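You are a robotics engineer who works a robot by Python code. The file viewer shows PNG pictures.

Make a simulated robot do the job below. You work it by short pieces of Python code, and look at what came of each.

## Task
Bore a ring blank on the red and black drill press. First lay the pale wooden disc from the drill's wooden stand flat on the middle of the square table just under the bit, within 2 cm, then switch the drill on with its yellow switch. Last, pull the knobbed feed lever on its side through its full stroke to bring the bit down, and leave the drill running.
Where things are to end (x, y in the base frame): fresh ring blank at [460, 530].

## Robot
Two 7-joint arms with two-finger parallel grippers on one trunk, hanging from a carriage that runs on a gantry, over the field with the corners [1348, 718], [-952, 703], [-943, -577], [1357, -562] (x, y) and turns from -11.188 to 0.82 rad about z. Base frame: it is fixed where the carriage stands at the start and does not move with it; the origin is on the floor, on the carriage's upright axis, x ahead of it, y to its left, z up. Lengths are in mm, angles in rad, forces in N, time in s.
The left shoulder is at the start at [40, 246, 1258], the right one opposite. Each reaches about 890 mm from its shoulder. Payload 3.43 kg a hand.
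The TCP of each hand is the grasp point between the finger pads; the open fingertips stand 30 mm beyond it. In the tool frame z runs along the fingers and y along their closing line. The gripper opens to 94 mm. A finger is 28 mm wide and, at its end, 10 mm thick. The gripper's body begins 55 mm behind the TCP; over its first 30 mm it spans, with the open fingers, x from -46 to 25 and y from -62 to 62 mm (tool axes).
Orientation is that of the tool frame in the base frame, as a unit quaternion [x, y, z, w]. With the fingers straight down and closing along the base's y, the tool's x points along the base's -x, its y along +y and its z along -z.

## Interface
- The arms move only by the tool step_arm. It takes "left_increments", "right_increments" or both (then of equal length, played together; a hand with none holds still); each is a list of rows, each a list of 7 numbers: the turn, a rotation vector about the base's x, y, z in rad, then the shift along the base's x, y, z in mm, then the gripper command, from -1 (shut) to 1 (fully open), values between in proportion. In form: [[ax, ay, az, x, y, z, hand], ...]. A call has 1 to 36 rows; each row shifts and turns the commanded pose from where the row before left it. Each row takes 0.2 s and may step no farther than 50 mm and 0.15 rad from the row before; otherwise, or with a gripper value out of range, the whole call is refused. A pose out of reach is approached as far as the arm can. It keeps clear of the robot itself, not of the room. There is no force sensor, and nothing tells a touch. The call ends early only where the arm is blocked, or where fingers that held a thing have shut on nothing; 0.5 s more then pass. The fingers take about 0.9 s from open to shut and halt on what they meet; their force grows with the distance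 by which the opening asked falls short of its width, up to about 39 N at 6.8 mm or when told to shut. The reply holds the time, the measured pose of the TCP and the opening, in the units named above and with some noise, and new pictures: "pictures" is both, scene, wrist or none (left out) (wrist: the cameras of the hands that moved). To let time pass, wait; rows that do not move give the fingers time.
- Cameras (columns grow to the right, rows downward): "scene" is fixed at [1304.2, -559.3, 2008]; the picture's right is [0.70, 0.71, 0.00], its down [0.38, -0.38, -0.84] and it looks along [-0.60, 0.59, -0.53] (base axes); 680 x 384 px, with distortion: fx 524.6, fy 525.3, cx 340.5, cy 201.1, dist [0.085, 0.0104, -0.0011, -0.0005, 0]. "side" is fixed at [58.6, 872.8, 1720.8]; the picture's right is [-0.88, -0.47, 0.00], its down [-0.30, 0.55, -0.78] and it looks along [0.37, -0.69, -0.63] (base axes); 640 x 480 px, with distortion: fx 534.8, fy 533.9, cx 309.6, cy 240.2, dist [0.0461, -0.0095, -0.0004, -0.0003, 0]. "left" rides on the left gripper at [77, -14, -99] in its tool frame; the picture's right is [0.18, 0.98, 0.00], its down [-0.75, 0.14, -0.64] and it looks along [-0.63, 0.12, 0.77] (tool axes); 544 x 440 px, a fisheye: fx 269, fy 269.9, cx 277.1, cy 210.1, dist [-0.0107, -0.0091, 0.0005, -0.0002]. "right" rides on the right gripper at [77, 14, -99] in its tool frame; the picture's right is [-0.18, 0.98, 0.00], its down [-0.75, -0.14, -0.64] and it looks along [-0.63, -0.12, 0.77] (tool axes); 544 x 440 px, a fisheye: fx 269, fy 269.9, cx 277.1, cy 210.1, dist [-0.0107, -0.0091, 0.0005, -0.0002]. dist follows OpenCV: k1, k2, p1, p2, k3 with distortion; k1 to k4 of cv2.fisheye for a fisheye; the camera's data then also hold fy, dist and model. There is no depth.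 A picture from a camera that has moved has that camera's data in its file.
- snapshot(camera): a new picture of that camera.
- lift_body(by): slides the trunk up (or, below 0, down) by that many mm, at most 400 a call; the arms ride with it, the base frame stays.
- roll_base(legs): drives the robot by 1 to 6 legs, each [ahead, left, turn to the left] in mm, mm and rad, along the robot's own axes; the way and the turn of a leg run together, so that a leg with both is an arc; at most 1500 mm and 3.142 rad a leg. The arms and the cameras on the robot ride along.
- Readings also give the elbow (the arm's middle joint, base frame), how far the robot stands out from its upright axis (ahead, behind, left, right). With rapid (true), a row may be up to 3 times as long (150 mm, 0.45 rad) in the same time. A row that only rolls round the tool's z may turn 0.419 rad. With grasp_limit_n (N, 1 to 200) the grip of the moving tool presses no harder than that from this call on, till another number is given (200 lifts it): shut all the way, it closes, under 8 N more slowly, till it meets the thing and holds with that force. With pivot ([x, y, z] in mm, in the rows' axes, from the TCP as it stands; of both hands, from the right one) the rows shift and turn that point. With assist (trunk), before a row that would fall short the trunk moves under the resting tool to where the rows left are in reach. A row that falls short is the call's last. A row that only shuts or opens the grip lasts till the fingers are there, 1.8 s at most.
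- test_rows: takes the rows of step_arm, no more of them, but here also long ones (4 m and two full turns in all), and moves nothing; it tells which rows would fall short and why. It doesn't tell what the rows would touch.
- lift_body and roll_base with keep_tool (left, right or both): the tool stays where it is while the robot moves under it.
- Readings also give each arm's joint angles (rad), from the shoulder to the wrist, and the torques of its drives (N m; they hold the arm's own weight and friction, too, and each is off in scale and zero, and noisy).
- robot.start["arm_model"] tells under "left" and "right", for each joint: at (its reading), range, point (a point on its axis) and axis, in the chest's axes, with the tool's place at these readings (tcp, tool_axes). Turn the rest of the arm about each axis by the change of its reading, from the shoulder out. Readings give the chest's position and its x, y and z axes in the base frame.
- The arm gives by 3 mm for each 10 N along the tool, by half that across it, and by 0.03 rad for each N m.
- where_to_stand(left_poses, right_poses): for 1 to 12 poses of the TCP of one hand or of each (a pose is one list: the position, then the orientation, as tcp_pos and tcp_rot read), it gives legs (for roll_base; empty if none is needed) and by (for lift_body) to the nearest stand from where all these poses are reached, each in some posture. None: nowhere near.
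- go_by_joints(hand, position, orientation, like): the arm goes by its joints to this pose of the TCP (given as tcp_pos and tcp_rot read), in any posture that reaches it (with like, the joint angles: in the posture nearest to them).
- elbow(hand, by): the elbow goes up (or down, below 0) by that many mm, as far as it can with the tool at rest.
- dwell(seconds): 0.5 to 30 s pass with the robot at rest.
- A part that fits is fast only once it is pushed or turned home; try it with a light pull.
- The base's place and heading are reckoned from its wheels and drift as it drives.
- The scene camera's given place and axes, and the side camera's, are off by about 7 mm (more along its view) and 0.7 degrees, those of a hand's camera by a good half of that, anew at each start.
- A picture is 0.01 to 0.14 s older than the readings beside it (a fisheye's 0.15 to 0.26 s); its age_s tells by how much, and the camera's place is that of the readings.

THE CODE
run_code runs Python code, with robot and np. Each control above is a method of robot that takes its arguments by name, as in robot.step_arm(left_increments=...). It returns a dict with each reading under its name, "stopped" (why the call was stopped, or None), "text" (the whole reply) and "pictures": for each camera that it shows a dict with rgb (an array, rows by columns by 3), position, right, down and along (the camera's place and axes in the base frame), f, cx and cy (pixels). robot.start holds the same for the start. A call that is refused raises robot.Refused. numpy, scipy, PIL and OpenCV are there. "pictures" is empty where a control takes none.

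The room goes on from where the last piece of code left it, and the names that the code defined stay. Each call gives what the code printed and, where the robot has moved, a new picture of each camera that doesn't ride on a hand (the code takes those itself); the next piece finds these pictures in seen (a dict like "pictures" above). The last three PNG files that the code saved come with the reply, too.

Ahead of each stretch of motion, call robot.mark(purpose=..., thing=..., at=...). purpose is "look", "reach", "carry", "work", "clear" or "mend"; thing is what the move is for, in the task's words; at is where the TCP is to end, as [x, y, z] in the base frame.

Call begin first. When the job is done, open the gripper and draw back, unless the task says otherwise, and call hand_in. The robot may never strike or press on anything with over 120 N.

Request:
begin()

```text
The code runs in /workdir/runs/start0.
clock: 0.0
left_tcp_pos: [347.2, 407.8, 999.2]
left_tcp_rot: [0.0, 1.0, 0.0, -0.001]
left_width: 94.1
left_joint angles: [-0.449, 1.937, 0.272, 2.222, -1.213, 0.141, 2.379]
left_joint torques: [9.71, 13.07, 8.09, -0.67, 0.24, -0.01, 0.16]
left_elbow: [122.3, 557.4, 1362.4]
right_tcp_pos: [386.8, 57.1, 1417.7]
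right_tcp_rot: [-0.001, 1.0, 0.0, 0.0]
right_width: 94.1
right_joint angles: [2.566, -0.066, -2.199, 1.094, 1.426, 1.997, -0.857]
right_joint torques: [15.38, 7.52, 6.6, -6.33, 0.13, -0.11, -0.15]
right_elbow: [237.6, -201.3, 1531.7]
trunk travel left (down, up): [-491.0, 290.0]
robot x, y, heading: [-1.5, 4.9, -0.001]
stands out: [496.0, 94.0, 642.0, 312.0]
chest position: [-0.2, 0.2, 1258.0]
chest axes: [[1.0, 0.0, 0.0], [0.0, 1.0, 0.0], [0.0, 0.0, 1.0]]
at 0 s; pictures: scene, side
```

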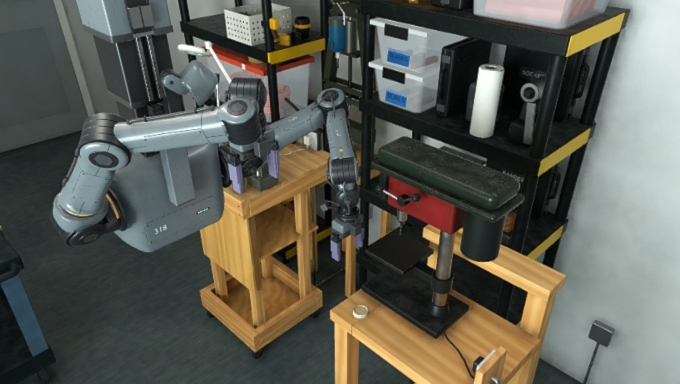

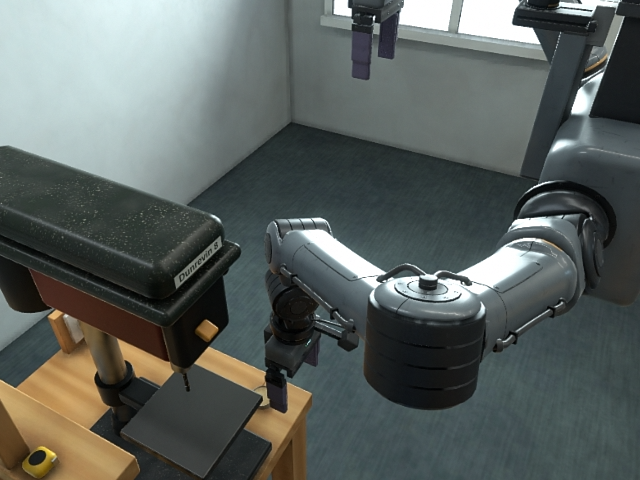

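```python
import cv2, json
from PIL import Image
print(robot.start.keys())
print(robot.start['arm_model'])
P={}
for c in ['scene','side','left','right']:
    r=robot.snapshot(camera=c)
    p=r['pictures'][c]; P[c]=p
    print(c,{k:v for k,v in p.items() if k!='rgb'})
def save(p,name,box=None,s=2):
    im=p['rgb'] if isinstance(p,dict) else p
    if box: im=im[box[1]:box[3],box[0]:box[2]]
    Image.fromarray(np.ascontiguousarray(im).astype(np.uint8)).resize((int(im.shape[1]*s),int(im.shape[0]*s)),Image.BICUBIC).save(name)
save(P['scene'],'a.png',(310,110,570,384),4)
save(P['left'],'b.png',None,2)
save(P['right'],'c.png',None,2)
```

```text
dict_keys(['stopped', 'text', 'clock', 'left_tcp_pos', 'left_tcp_rot', 'left_width', 'left_joint angles', 'left_joint torques', 'left_elbow', 'right_tcp_pos', 'right_tcp_rot', 'right_width', 'right_joint angles', 'right_joint torques', 'right_elbow', 'trunk travel left (down, up)', 'robot x, y, heading', 'stands out', 'chest position', 'chest axes', 'pictures', 'arm_model'])
{'left': {'at': [-0.4482, 1.93679, 0.27279, 2.22128, -1.21265, 0.14172, 2.37819], 'range': [[-1.15192, 2.96706], [-0.40143, 2.56563], [-2.56563, 2.56563], [0.03491, 2.51327], [-1.46608, 1.46608], [-2.00713, 2.00713], [-3.00197, 3.00197]], 'point': [[40.0, 173.2, 0.0], [40.0, 246.2, 0.0], [55.8, 341.1, 32.8], [123.1, 559.5, 103.4], [338.9, 399.2, 9.6], [346.9, 406.8, -67.8], [346.9, 406.8, -122.8]], 'axis': [[0.0, -1.0, 0.0], [0.9012, 0.0, -0.4334], [-0.1551, -0.9337, -0.3226], [-0.1468, 0.3447, -0.9272], [-0.715, -0.6847, -0.1413], [-0.6916, 0.7222, -0.0001], [0.0, 0.0001, 1.0]], 'slides': [False, False, False, False, False, False, False], 'tcp': [346.9, 406.8, -257.8], 'tool_axes': [[-1.0, -0.0003, 0.0], [-0.0003, 1.0, -0.0001], [0.0, -0.0001, -1.0]]}, 'right': {'at':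 [2.56494, -0.06597, -2.19877, 1.09362, 1.42558, 1.99631, -0.85678], 'range': [[-1.15192, 2.96706], [-0.40143, 2.56563], [-2.56563, 2.56563], [0.03491, 2.51327], [-1.46608, 1.46608], [-2.00713, 2.00713], [-3.00197, 3.00197]], 'point': [[40.0, -173.2, 0.0], [40.0, -246.2, 0.0], [95.3, -239.5, 85.0], [238.8, -198.6, 272.0], [434.5, 3.3, 317.5], [387.8, 57.1, 349.7], [387.8, 57.1, 294.7]], 'axis': [[0.0, -1.0, 0.0], [0.8383, 0.0, -0.5452], [0.544, 0.066, 0.8365], [-0.6996, 0.5862, 0.4087], [0.2704, -0.3123, 0.9107], [-0.7557, -0.6549, -0.0002], [0.0, 0.0004, -1.0]], 'slides': [False, False, False, False, False, False, False], 'tcp': [387.8, 57.1, 159.7], 'tool_axes': [[-1.0, 0.0, 0.0], [0.0, 1.0, 0.0004], [0.0, 0.0004, -1.0]]}}
scene {'position': array([1304.2, -559.3, 2008. ]), 'right': array([0.7024, 0.7118, 0.    ]), 'down': array([ 0.3807, -0.3756, -0.845 ]), 'along': array([-0.6014,  0.5935, -0.5348]), 'f': 524.6, 'cx': 340.5, 'cy': 201.1, 'fy': 525.3, 'dist': array([ 0.085 ,  0.0104, -0.0011, -0.0005,  0.    ]), 'model': 'radial', 'age_s': 0.038}
side {'position': array([  58.6,  872.8, 1720.8]), 'right': array([-0.8802, -0.4745,  0.    ]), 'down': array([-0.2967,  0.5503, -0.7805]), 'along': array([ 0.3703, -0.687 , -0.6252]), 'f': 534.8, 'cx': 309.6, 'cy': 240.2, 'fy': 533.9, 'dist': array([ 0.0461, -0.0095, -0.0004, -0.0003,  0.    ]), 'model': 'radial', 'age_s': 0.04}
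left {'position': array([ 270.1,  392.9, 1099.2]), 'right': array([-1.849e-01,  9.828e-01,  4.000e-04]), 'down': array([0.7536, 0.1415, 0.6419]), 'along': array([ 0.6308,  0.119 , -0.7668]), 'f': 269.0, 'cx': 277.1, 'cy': 210.1, 'fy': 269.9, 'dist': array([-0.0107, -0.0091,  0.0005, -0.0002]), 'model': 'fisheye', 'age_s': 0.197}
right {'position': array([ 311.3,   71.3, 1516.3]), 'right': array([1.841e-01, 9.829e-01, 9.000e-04]), 'down': array([ 0.7523, -0.1414,  0.6434]), 'along': array([ 0.6325, -0.1178, -0.7655]), 'f': 269.0, 'cx': 277.1, 'cy': 210.1, 'fy': 269.9, 'dist': array([-0.0107, -0.0091,  0.0005, -0.0002]), 'model': 'fisheye', 'age_s': 0.212}
at 0 s; pictures: a.png, b.png, c.png
```

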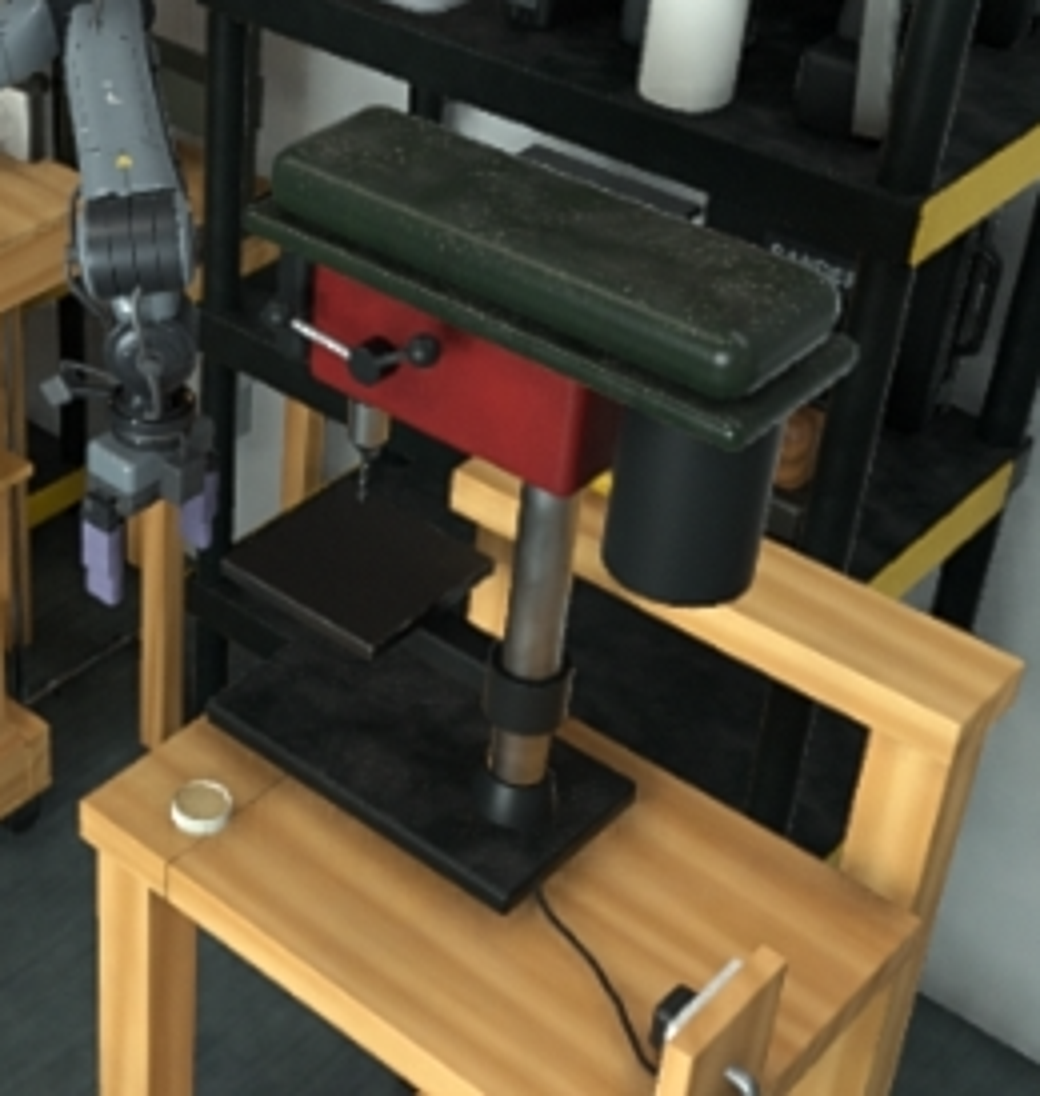

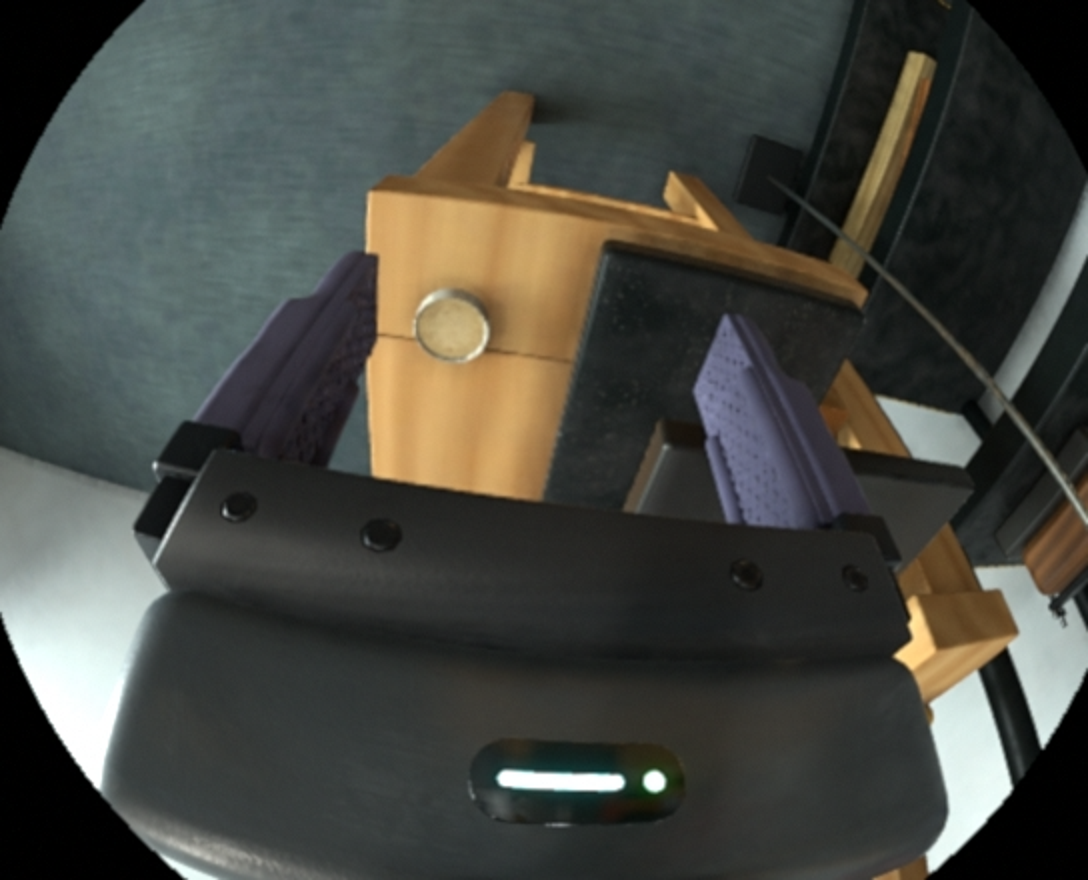

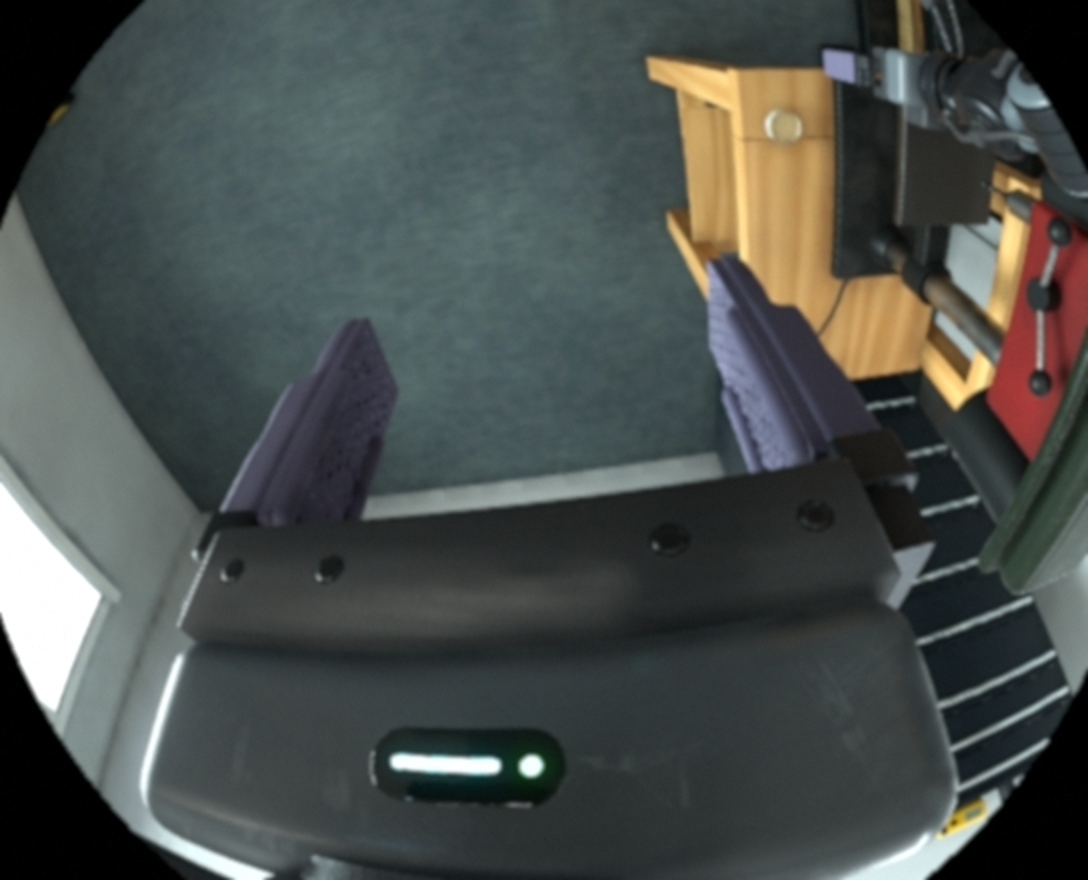

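```python
def avg(c,n=6):
    ps=[robot.snapshot(camera=c)['pictures'][c] for i in range(n)]
    p=dict(ps[-1]); p['rgb']=np.mean([q['rgb'].astype(float) for q in ps],0)
    for k in ['position','right','down','along']: p[k]=np.mean([q[k] for q in ps],0)
    return p
def Rm(p): return np.array([p['right'],p['down'],p['along']])
def K(p): return np.array([[p['f'],0,p['cx']],[0,p['fy'],p['cy']],[0,0,1.]])
def ray(p,u,v):
    pt=np.array([[[u,v]]],float)
    if p['model']=='fisheye': n=cv2.fisheye.undistortPoints(pt,K(p),np.array(p['dist']))[0,0]
    else: n=cv2.undistortPoints(pt,K(p),np.array(p['dist']))[0,0]
    d=Rm(p).T@np.array([n[0],n[1],1]); return np.array(p['position']),d/np.linalg.norm(d)
def proj(p,X):
    X=np.atleast_2d(np.array(X,float)); Xc=(X-p['position'])@Rm(p).T
    if p['model']=='fisheye':
        r=np.hypot(Xc[:,0],Xc[:,1]); th=np.arctan2(r,Xc[:,2]); k=p['dist']
        td=th*(1+k[0]*th**2+k[1]*th**4+k[2]*th**6+k[3]*th**8)
        o=np.c_[p['f']*td*Xc[:,0]/r+p['cx'],p['fy']*td*Xc[:,1]/r+p['cy']]
    else: o=cv2.projectPoints(Xc,np.zeros(3),np.zeros(3),K(p),np.array(p['dist']))[0][:,0]
    return o if len(o)>1 else o[0]
def tri(obs):
    A=np.zeros((3,3));b=np.zeros(3);rs=[ray(*o) for o in obs]
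    for o,d in rs:
        M=np.eye(3)-np.outer(d,d);A+=M;b+=M@o
    X=np.linalg.solve(A,b)
    return X.round(1),[round(float(np.linalg.norm(np.cross(X-o,d))),1) for o,d in rs]
def onz(p,u,v,z):
    o,d=ray(p,u,v); return (o+d*(z-o[2])/d[2]).round(1)
def ony(p,u,v,y):
    o,d=ray(p,u,v); return (o+d*(y-o[1])/d[1]).round(1)
def zoom(p,name,box,s,gamma=1.0,pts=None,step=20):
    im=np.array(p['rgb'],float)[box[1]:box[3],box[0]:box[2]]
    im=(255*(im/255)**gamma).clip(0,255).astype(np.uint8)
    im=cv2.resize(im,None,fx=s,fy=s,interpolation=cv2.INTER_CUBIC)
    for u in range((box[0]//step+1)*step,box[2],step):
        x=int((u-box[0]+.5)*s); cv2.line(im,(x,0),(x,8),(0,255,255),1); cv2.putText(im,str(u),(x-12,20),0,.4,(0,255,255),1)
    for v in range((box[1]//step+1)*step,box[3],step):
        y=int((v-box[1]+.5)*s); cv2.line(im,(0,y),(8,y),(0,255,255),1); cv2.putText(im,str(v),(10,y+4),0,.4,(0,255,255),1)
    if pts is not None:
        for q in np.atleast_2d(proj(p,pts)):
            cv2.circle(im,(int((q[0]-box[0]+.5)*s),int((q[1]-box[1]+.5)*s)),2,(0,255,0),-1)
    Image.fromarray(im).save(name)
P={c:avg(c) for c in P}
zoom(P['side'],'a.png',(100,270,320,480),5,.65)
zoom(P['scene'],'b.png',(345,165,465,285),9,.55)
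zoom(P['right'],'c.png',(364,10,544,230),5,.65)
```

```text
at 0 s; pictures: a.png, b.png, c.png
```

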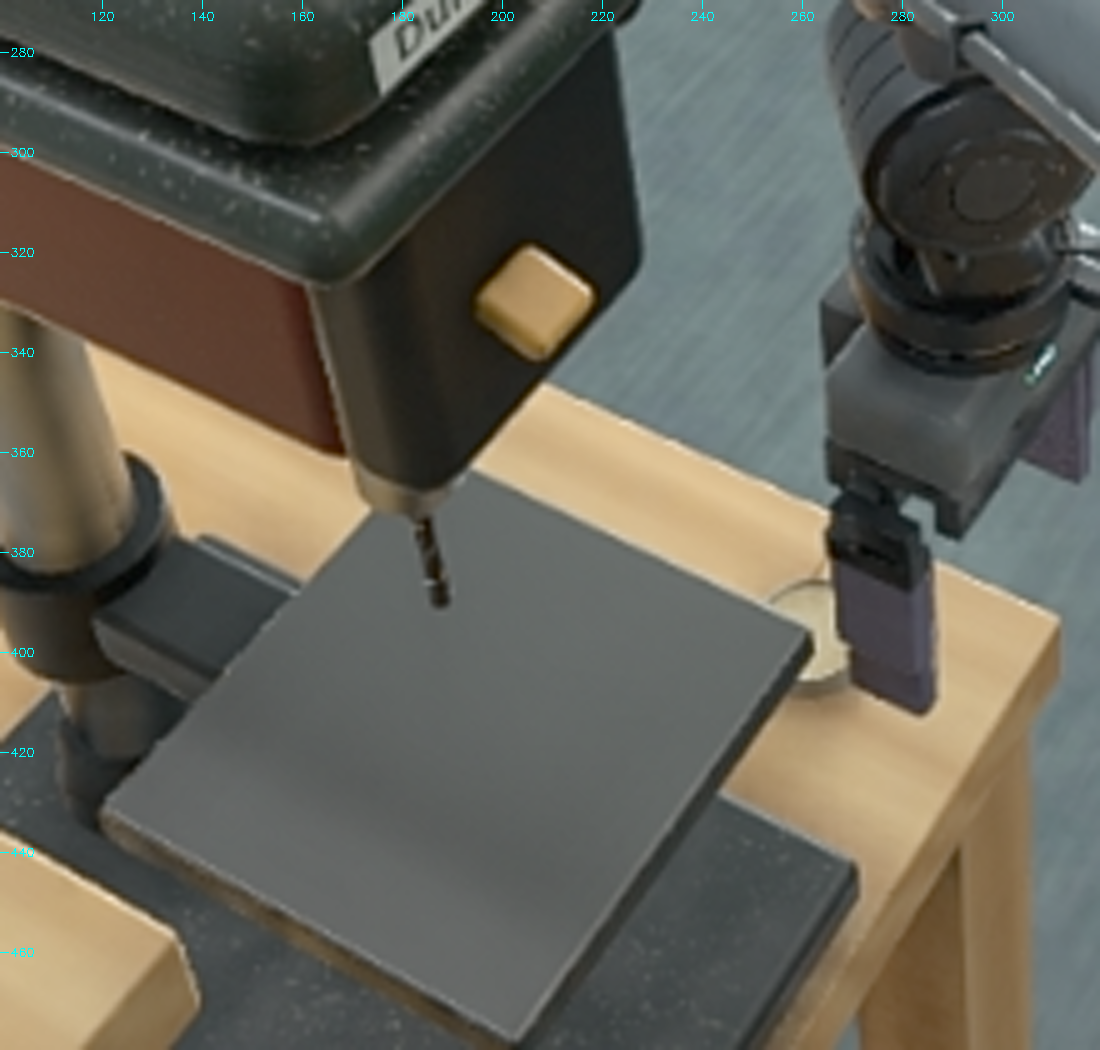

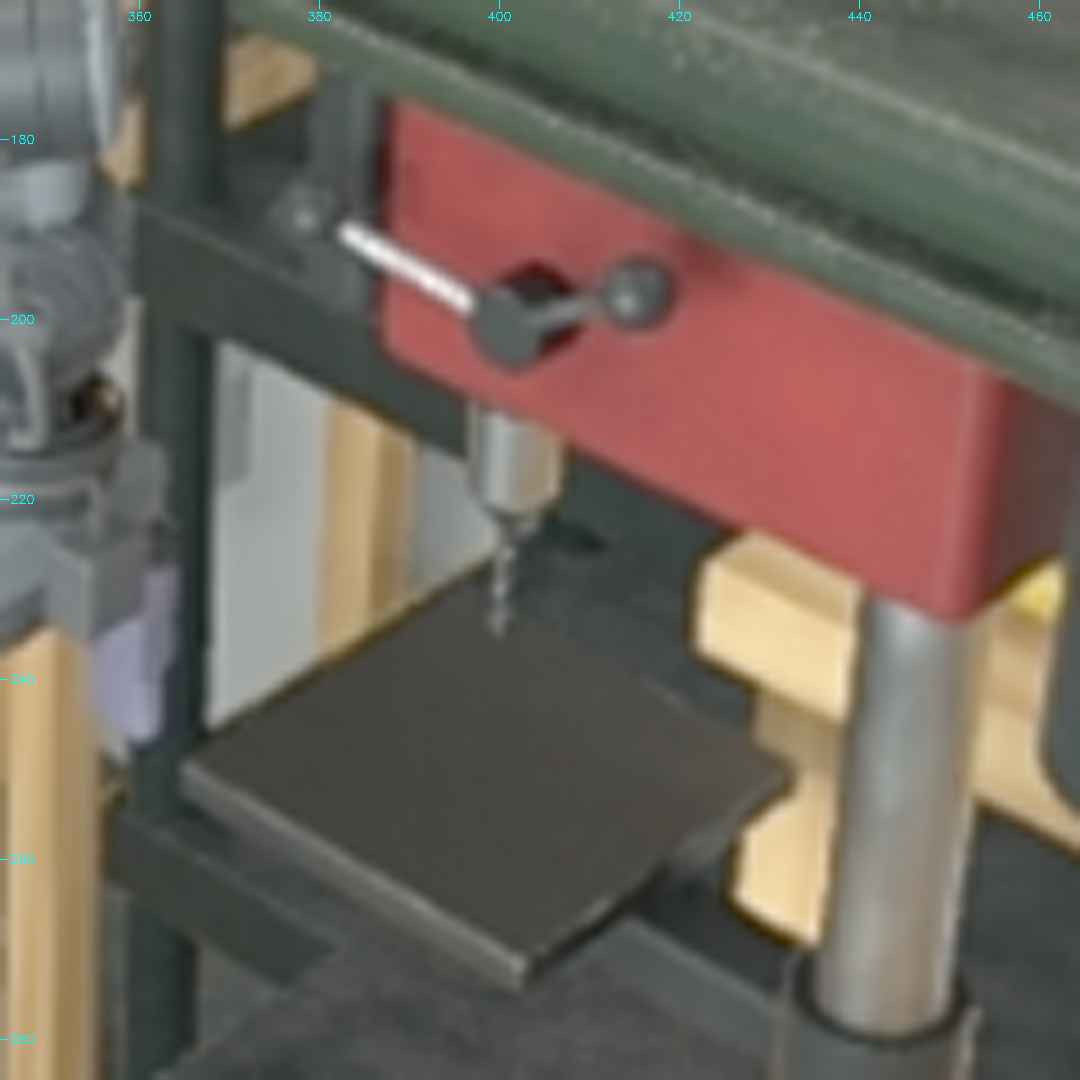

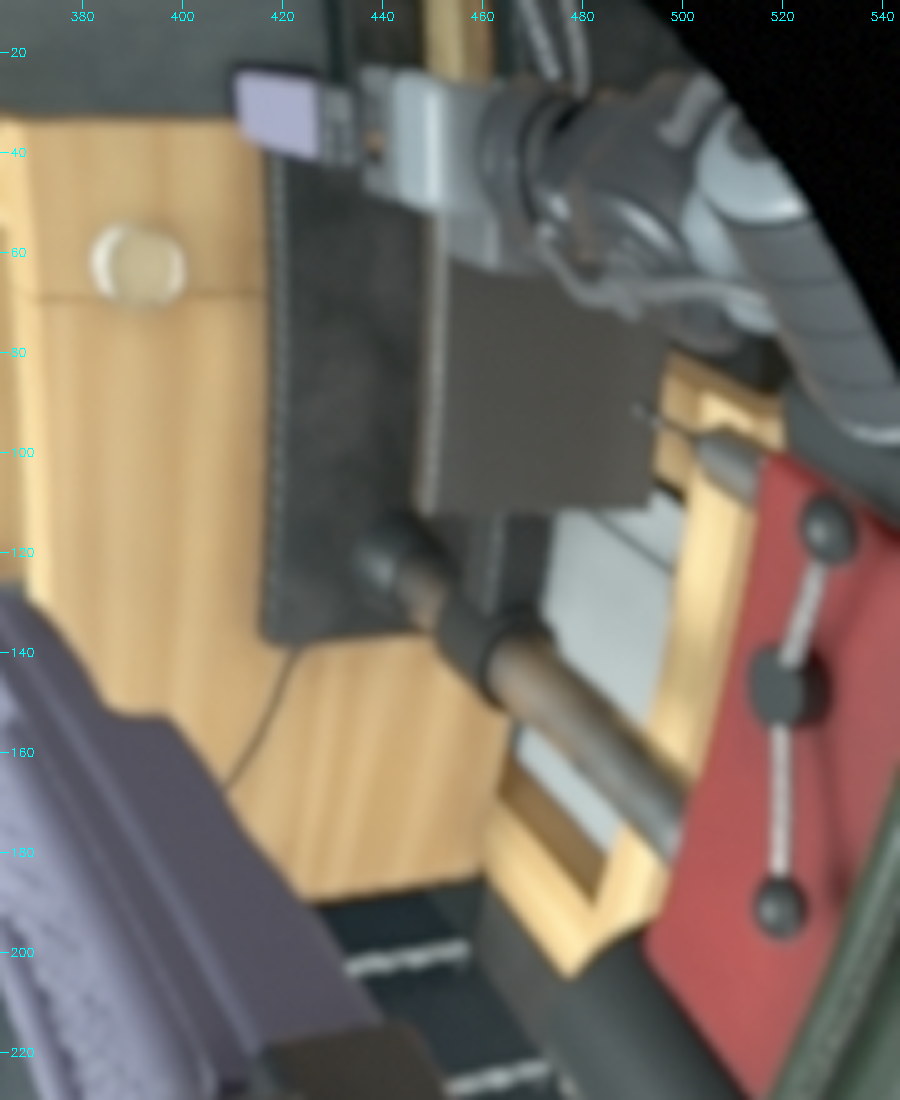

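```python
zoom(P['left'],'a.png',(170,70,350,270),5,.9)
zoom(P['scene'],'b.png',(320,270,480,384),7,.8)
zoom(P['left'],'c.png',(280,90,520,300),4,.7)
def Z(box,s): return lambda x,y:(box[0]+x/s-.5,box[1]+y/s-.5)
sd=Z((100,270),5); sc=Z((345,165),9); rt=Z((364,10),5)
S,D,L,Rr=P['scene'],P['side'],P['left'],P['right']
print('table fl(-x,-y)',tri([(S,*sc(185,766)),(D,*sd(810,632))]))
print('table (+x,-y)',tri([(S,*sc(522,962)),(Rr,*rt(436,512))]))
print('table (+x,+y)',tri([(S,*sc(792,768)),(D,*sd(102,810)),(Rr,*rt(652,508))]))
print('bit',tri([(S,*sc(498,635)),(D,*sd(441,606)),(Rr,*rt(635,408))]))
print('knob1',tri([(S,*sc(310,212)),(Rr,*rt(828,530))]))
print('knob2',tri([(S,*sc(638,293)),(Rr,*rt(781,908))]))
print('hub',tri([(S,*sc(508,328)),(Rr,*rt(775,688))]))
print('disc',tri([(S,360.3,310.3),(Rr,*rt(145,268)),(L,225.7,163.5)]))
print('stand corner',tri([(S,330,310),(D,*sd(1060,620)),(L,184,95)]))
```

```text
table fl(-x,-y) (array([387.6, 446.5, 962.2]), [7.8, 7.8])
table (+x,-y) (array([543.5, 462.3, 955.2]), [1.4, 1.4])
table (+x,+y) (array([541.1, 605.9, 964.9]), [7.2, 5.9, 6.7])
bit (array([ 464.4,  527.5, 1023.8]), [7.3, 7.0, 5.2])
knob1 (array([ 438.7,  455.9, 1215.5]), [3.1, 3.1])
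knob2 (array([ 571.8,  455.7, 1242.8]), [2.6, 2.6])
hub (array([ 510.9,  471.4, 1195.2]), [2.2, 2.2])
disc (array([454.2, 363.6, 796.7]), [4.4, 3.1, 4.5])
stand corner (array([372.7, 297.4, 788.8]), [10.5, 8.5, 3.3])
at 0 s; pictures: a.png, b.png, c.png
```

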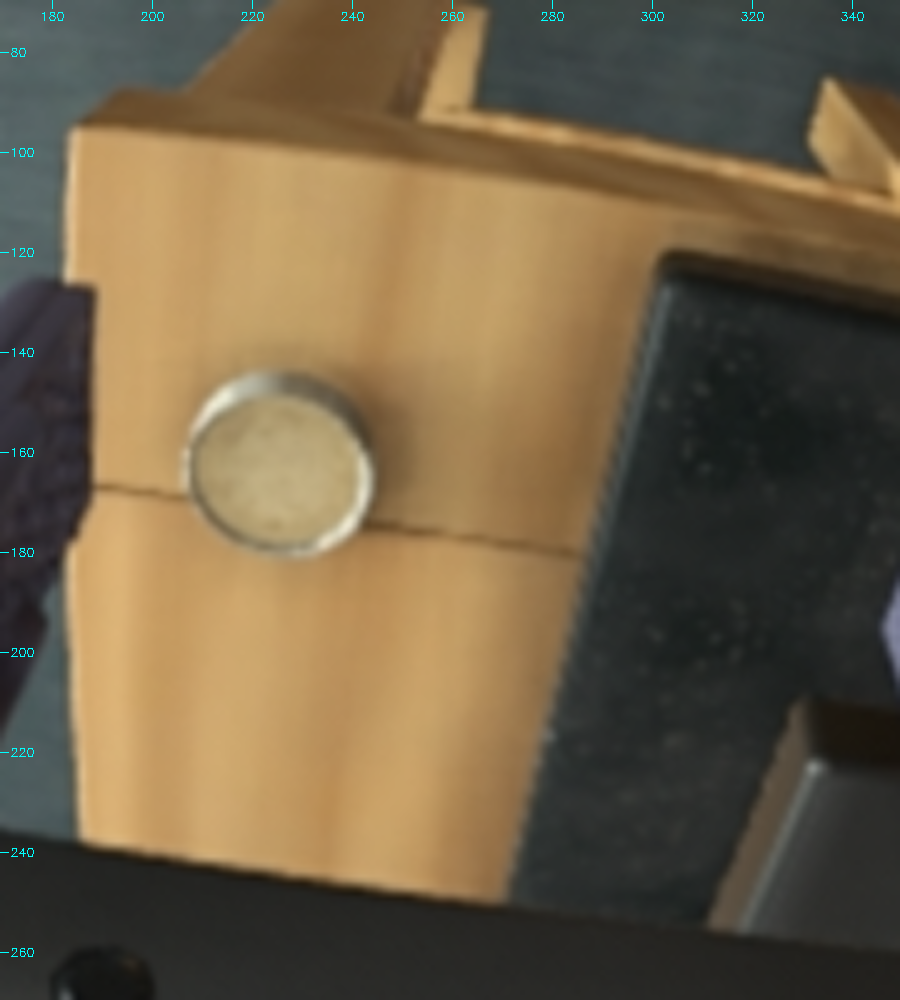

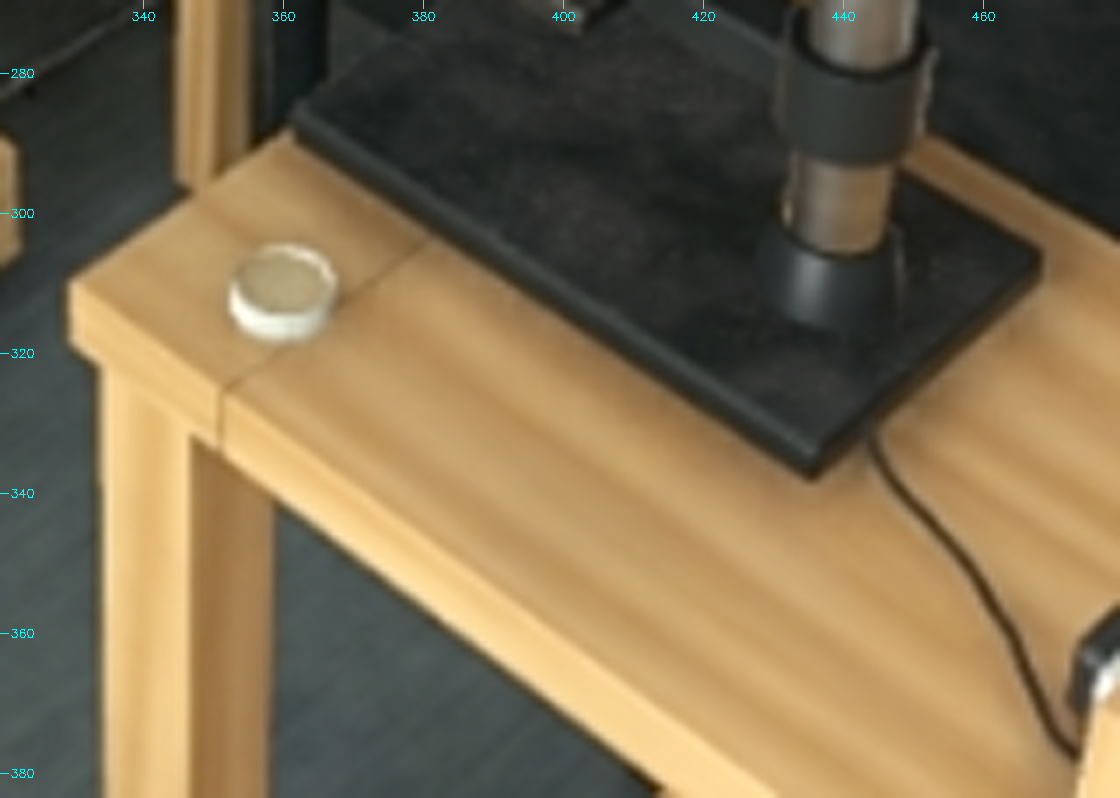

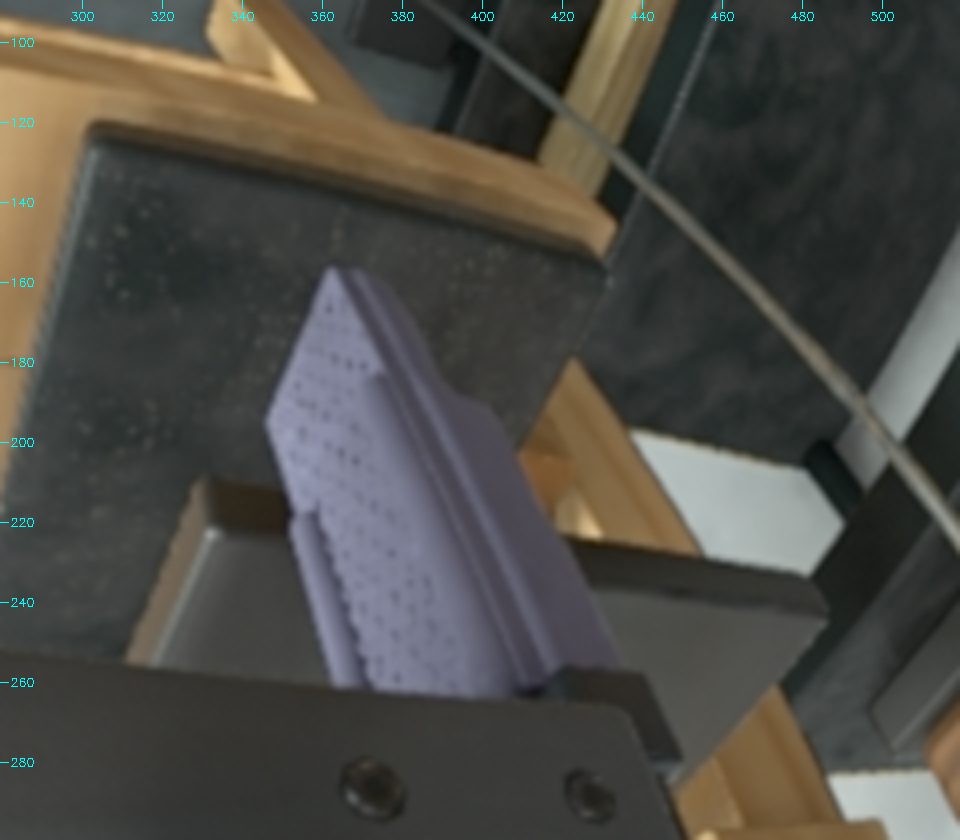

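```python
from scipy.spatial.transform import Rotation as Rot
def tips(pos,q,w):
    R=Rot.from_quat(q).as_matrix()
    return np.array([np.array(pos)+R@np.array([x,s*(w/2+t),30]) for s in(-1,1) for t in (0,10) for x in(-14,14)])
st=robot.start
TL=tips(st['left_tcp_pos'],st['left_tcp_rot'],94);TR=tips(st['right_tcp_pos'],st['right_tcp_rot'],94)
zoom(S,'a.png',(210,130,380,275),6,.8,np.r_[TL,TR])
zoom(D,'b.png',(250,320,350,430),9,.7,TL,10)
zoom(D,'c.png',(330,0,420,90),10,.7,TR,10)
```

```text
at 0 s; pictures: a.png, b.png, c.png
```

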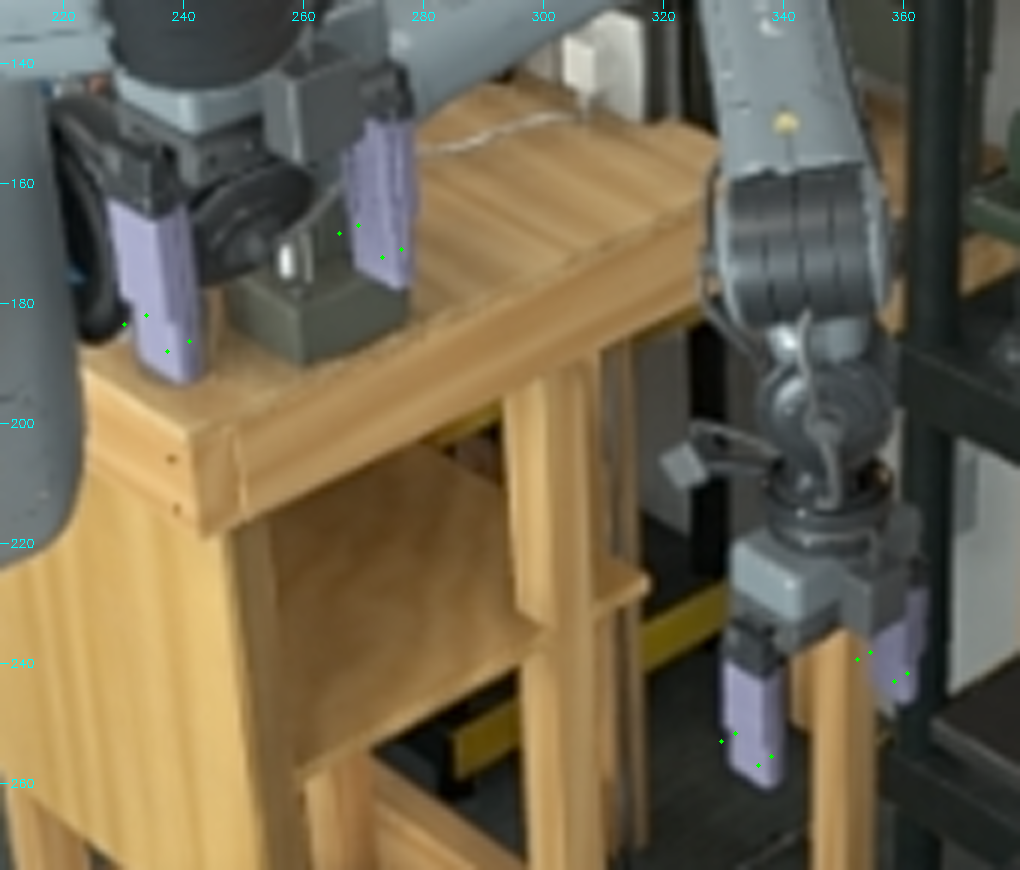

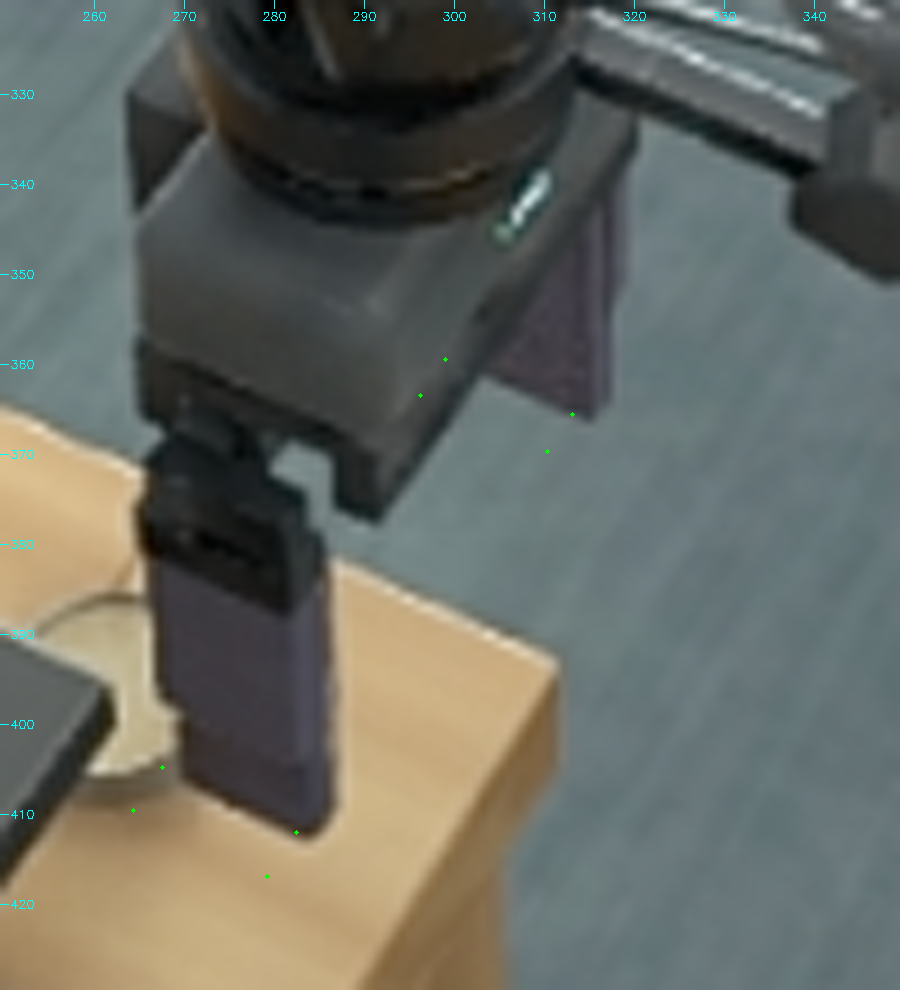

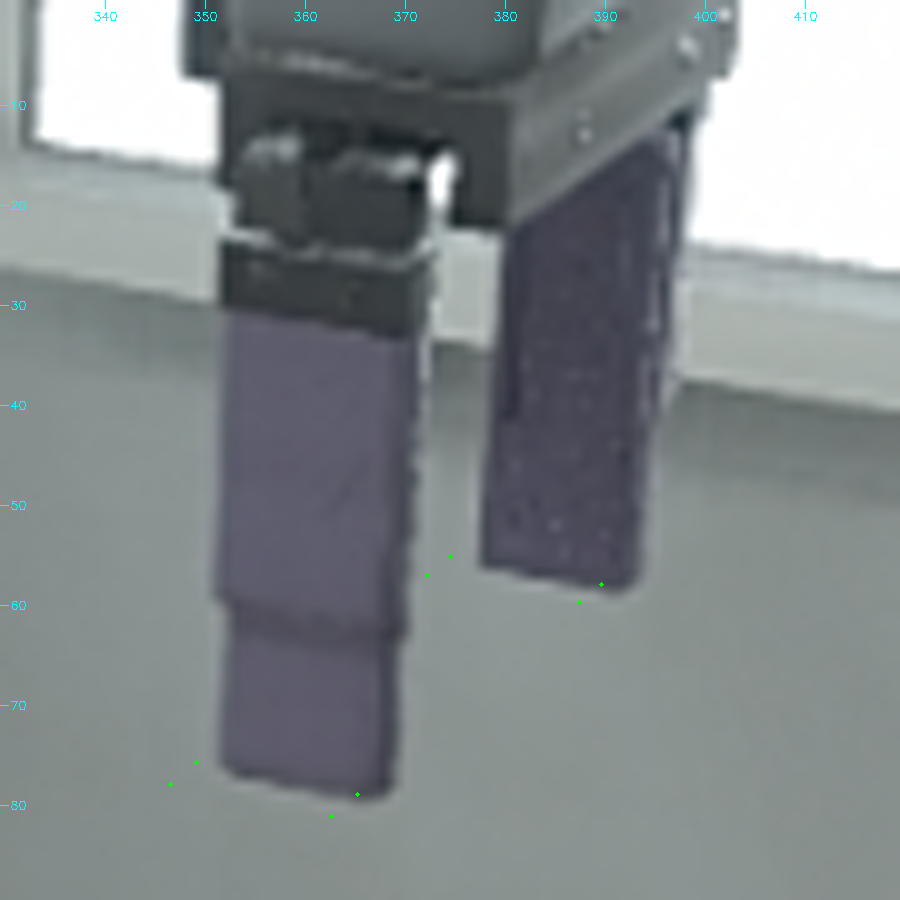

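```python
zoom(L,'a.png',(140,100,400,240),4,.7,TL,20)
zoom(Rr,'b.png',(140,0,440,240),4,.7,np.r_[TR,TL],20)
print(proj(L,TL).round(1),proj(Rr,TR).round(1),proj(Rr,TL).round(1))
```

```text
[[195.3 177.2]
 [196.4 134.3]
 [179.4 175.1]
 [178.9 132.4]
 [347.2 200.3]
 [362.9 162.5]
 [361.4 202.7]
 [378.  165.9]] [[206.4 199.2]
 [190.4 160.8]
 [192.1 201.7]
 [175.2 164.3]
 [360.3 175.6]
 [359.2 132. ]
 [376.3 173.4]
 [376.8 130. ]] [[418.5  38.1]
 [417.7  25.7]
 [414.5  37.9]
 [413.6  25.5]
 [453.5  40.9]
 [453.   29.2]
 [456.8  41.3]
 [456.5  29.7]]
at 0 s; pictures: a.png, b.png
```

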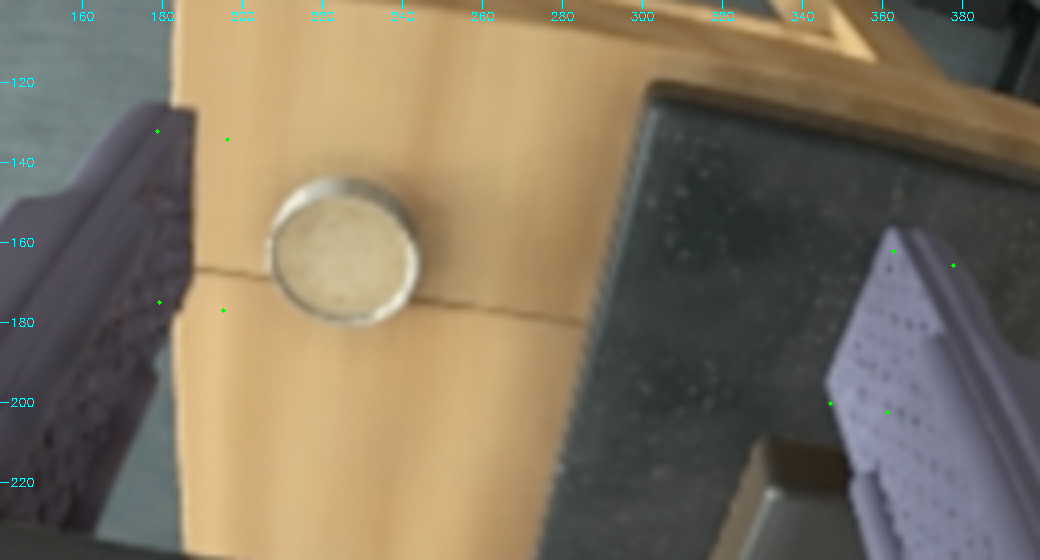

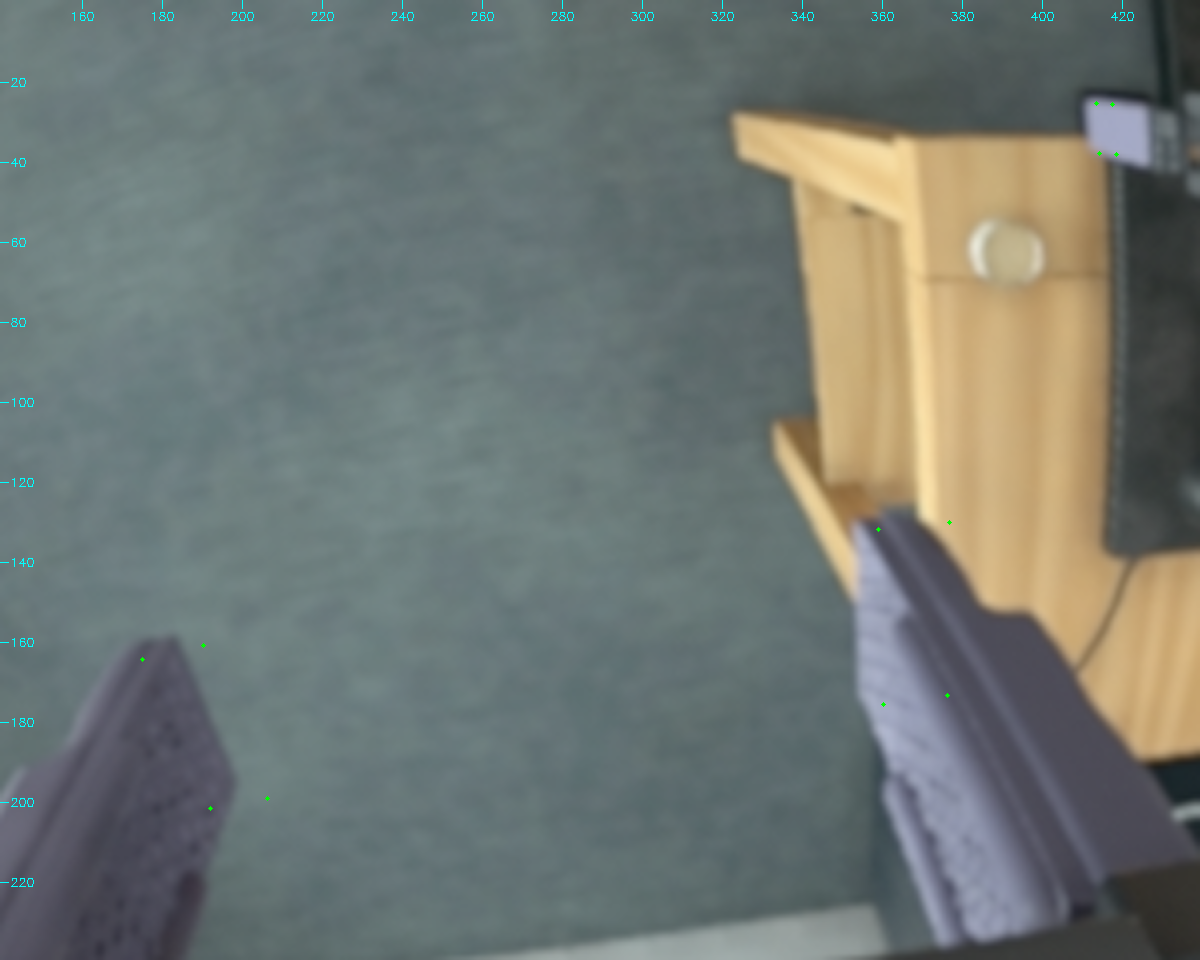

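```python
from scipy.optimize import least_squares
for c in P: P[c]['cam']=c
CN=['scene','side','left','right']
CORR={c:np.zeros(6) for c in CN}
def cor(p,x=None):
    x=CORR[p['cam']] if x is None else x
    R=Rm(p); q=dict(p); q['position']=np.array(p['position'])+R.T@x[:3]
    R2=Rot.from_rotvec(x[3:]).as_matrix()@R
    q['right'],q['down'],q['along']=R2; return q
OBS=[] # name or xyz, pic, u, v, sigma
def ob(n,p,uv,s=1.0): OBS.append((n,p,uv[0],uv[1],s))
l4=Z((280,90),4); l5=Z((170,70),5); s7=Z((320,270),7)
ob('T1',S,sc(185,766));ob('T1',D,sd(810,632));ob('T1',L,l4(210,531),1.5)
ob('T2',S,sc(522,962));ob('T2',Rr,rt(436,512))
ob('T3',S,sc(792,768));ob('T3',D,sd(102,810));ob('T3',Rr,rt(652,508))
ob('T4',D,sd(516,1040));ob('T4',L,l4(828,620),1.5)
ob('bit',S,sc(498,635));ob('bit',D,sd(441,603));ob('bit',Rr,rt(635,408))
ob('k1',S,sc(310,212));ob('k1',Rr,rt(828,530))
ob('k2',S,sc(638,293));ob('k2',Rr,rt(781,908))
ob('hub',S,sc(508,328));ob('hub',Rr,rt(775,688))
ob('disc',S,s7(286,279));ob('disc',Rr,rt(148,268));ob('disc',L,l5(280,472))
ob('stand',S,s7(70,282));ob('stand',D,sd(1060,620));ob('stand',L,l5(72,128));ob('stand',Rr,(368,33))
ob('B1',S,s7(295,108),1.5);ob('B1',D,sd(856,868),1.5);ob('B1',L,l5(668,280),1.5)
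ob('B2',S,s7(815,452),1.5);ob('B2',Rr,rt(275,640),1.5)
ob(TR.mean(0),S,proj(S,TR.mean(0))+[2.2,5.3],.8); ob(TL.mean(0),S,proj(S,TL.mean(0))+[1.3,3.9],.8)
ob(TL.mean(0),D,proj(D,TL.mean(0))+[4.8,-3.7],.8); ob(TR.mean(0),D,proj(D,TR.mean(0))+[5,-1.2],.8)
ob(TL[2:4].mean(0),Rr,(411,30.5),1)
for i,uv in [(0,(187.5,169)),(1,(188.3,127)),(4,(346,195.5)),(5,(362,156))]: ob(TL[i],L,uv,3)
for i,uv in [(0,(198.5,195)),(1,(183.5,158)),(4,(354,172.5)),(5,(353,129.5))]: ob(TR[i],Rr,uv,3)
X={}
def BA(extra=None,verbose=True):
    names=sorted({o[0] for o in OBS if isinstance(o[0],str)})
    x0=[CORR[c] for c in CN]+[X[n] if n in X else tri([(o[1],o[2],o[3]) for o in OBS if isinstance(o[0],str) and o[0]==n])[0] for n in names]
    def f(x):
        C={c:x[6*i:6*i+6] for i,c in enumerate(CN)}; Q={n:x[24+3*i:27+3*i] for i,n in enumerate(names)}
        r=[]
        for n,p,u,v,s in OBS: r+=list((proj(cor(p,C[p['cam']]),Q[n] if isinstance(n,str) else n)-[u,v])/s)
        for c in CN:
            k=1 if c in('scene','side') else .55
            r+=list(C[c]/(k*np.array([4,4,7,.008,.008,.008])))
        r+=[(Q['T1'][2]-Q[t][2])/.7 for t in('T2','T3','T4')]
        r+=list((Q['T1']+Q['T3']-Q['T2']-Q['T4'])[:2]/1.5)
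        if extra: r+=extra(Q)
        return np.array(r)
    s=least_squares(f,np.concatenate(x0),x_scale='jac')
    cov=np.linalg.inv(s.jac.T@s.jac); sg=np.sqrt(np.diag(cov))
    for i,c in enumerate(CN):
        CORR[c]=s.x[6*i:6*i+6]
        if verbose: print(c,CORR[c].round(4))
    for i,n in enumerate(names):
        X[n]=s.x[24+3*i:27+3*i]
        if verbose: print(n,X[n].round(1),sg[24+3*i:27+3*i].round(1))
    rr=s.fun[:2*len(OBS)].reshape(-1,2)
    print('cost',s.cost,[(o[0] if isinstance(o[0],str) else 'fix',o[1]['cam'],e.round(1)) for o,e in zip(OBS,rr) if np.abs(e).max()>1.5])
BA()
print('table centre',np.mean([X['T%d'%i] for i in(1,2,3,4)],0))
Lc,Sc,Dc,Rc=cor(L),cor(S),cor(D),cor(Rr)
z=X['disc'][2]
for uv in [(186,465),(375,478),(280,390),(285,557)]: print(onz(Lc,*l5(*uv),z))
```

```text
scene [-1.2186e+00 -2.3057e+00 -4.1077e+00 -6.6000e-03  2.1000e-03 -2.7000e-03]
side [-2.1981e+00  9.6160e-01 -4.5257e+00  2.7000e-03  6.5000e-03  1.7000e-03]
left [ 2.6539e+00  2.5247e+00  4.9996e+00  1.1000e-03 -1.4000e-03  9.0000e-04]
right [ 3.2586e+00  1.2929e+00  7.0940e-01  9.0000e-04 -2.7000e-03 -2.0000e-04]
B1 [378.5 445.9 820.3] [2.1 1.6 4.1]
B2 [686.3 451.4 816.5] [3.8 5.8 7.1]
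T1 [382.3 453.8 971.2] [1.4 1.2 1.6]
T2 [539.4 456.1 971.2] [2.1 2.1 1.7]
T3 [538.7 612.3 971.2] [1.9 1.7 1.7]
T4 [381.8 610.4 971.4] [1.6 1.7 1.7]
bit [ 461.9  532.8 1030.1] [1.9 1.7 2.4]
disc [449.1 365.2 812.1] [2.  1.5 3.2]
hub [ 507.3  466.3 1207. ] [2.2 3.7 3.1]
k1 [ 436.5  449.5 1228.4] [2.  4.  3.2]
k2 [ 567.4  452.3 1252.6] [2.3 3.4 2.7]
stand [369.7 305.2 799.1] [1.5 1.5 3. ]
cost 12.202784948266627 []
table centre [460.55150571 533.1515876  971.25590474]
[450.2 341.1 812.1]
[446.2 388.5 812.1]
[425.8 363.  812.1]
[473.5 368.2 812.1]
at 0 s; pictures: none, as the robot has not moved
```

```python
print('switch',[ony(Dc,*sd(*uv),y) for uv,y in [((530,243),520),((596,298),520),((475,303),546),((540,360),546)]])
print('chuck',[ony(Sc,*sc(*uv),533) for uv in [(475,480),(560,480),(512,505),(506,540)]])
print('red',[ony(Sc,*sc(*uv),485) for uv in [(383,350),(392,100),(960,622),(315,290)]])
print('black face side cam',ony(Dc,*sd(640,265),490),ony(Dc,*sd(430,490),572),ony(Dc,*sd(345,455),580),ony(Dc,*sd(335,270),600))
from scipy.spatial.transform import Slerp
from scipy.interpolate import CubicSpline, PchipInterpolator
R0=Rot.from_quat([0,1,0,0])
def ori(tilt,yaw=0,roll=0): return Rot.from_euler('z',yaw,degrees=True)*Rot.from_euler('y',-tilt,degrees=True)*R0*Rot.from_euler('z',roll,degrees=True)
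print(ori(57).as_matrix().round(2))
last=robot.start
def pose(h='left'): return np.array(last[h+'_tcp_pos'],float),Rot.from_quat(last[h+'_tcp_rot'])
def longrows(wps,h='left'):
    p,R=pose(h);rows=[]
    for q,Q in wps:
        rows.append([*(Q*R.inv()).as_rotvec(),*(np.array(q)-p),1]);p,R=np.array(q,float),Q
    return [[float(v) for v in r] for r in rows]
t=robot.test_rows(left_increments=longrows([((385,365,890),ori(57)),((431,365,830),ori(57)),((350,390,980),ori(57)),((350,500,1015),ori(57)),((443,533,1002),ori(57)),((330,533,1060),ori(65)),((340,533,1160),ori(80)),((340,533,1210),ori(80))]))
print(t['text'])
zoom(D,'a.png',(180,300,240,360),16,.8,None,10)
```

```text
switch [array([ 411.1,  520. , 1203.2]), array([ 391.3,  520. , 1192.3]), array([ 407.9,  546. , 1207.3]), array([ 389.2,  546. , 1195.8])]
chuck [array([ 446.1,  533. , 1088.4]), array([ 482.9,  533. , 1105.9]), array([ 463.,  533., 1086.]), array([ 461.5,  533. , 1070.4])]
red [array([ 441. ,  485. , 1161.4]), array([ 439.3,  485. , 1257.2]), array([ 674. ,  485. , 1166.9]), array([ 409.8,  485. , 1171.6])]
black face side cam [ 401.3  490.  1170.9] [ 409.8  572.  1160.5] [ 428.5  580.  1172.4] [ 391.4  600.  1280.5]
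[[-0.54  0.    0.84]
 [ 0.    1.    0.  ]
 [-0.84  0.   -0.54]]
every row is in reach
at 0 s; pictures: scene, side, a.png
```

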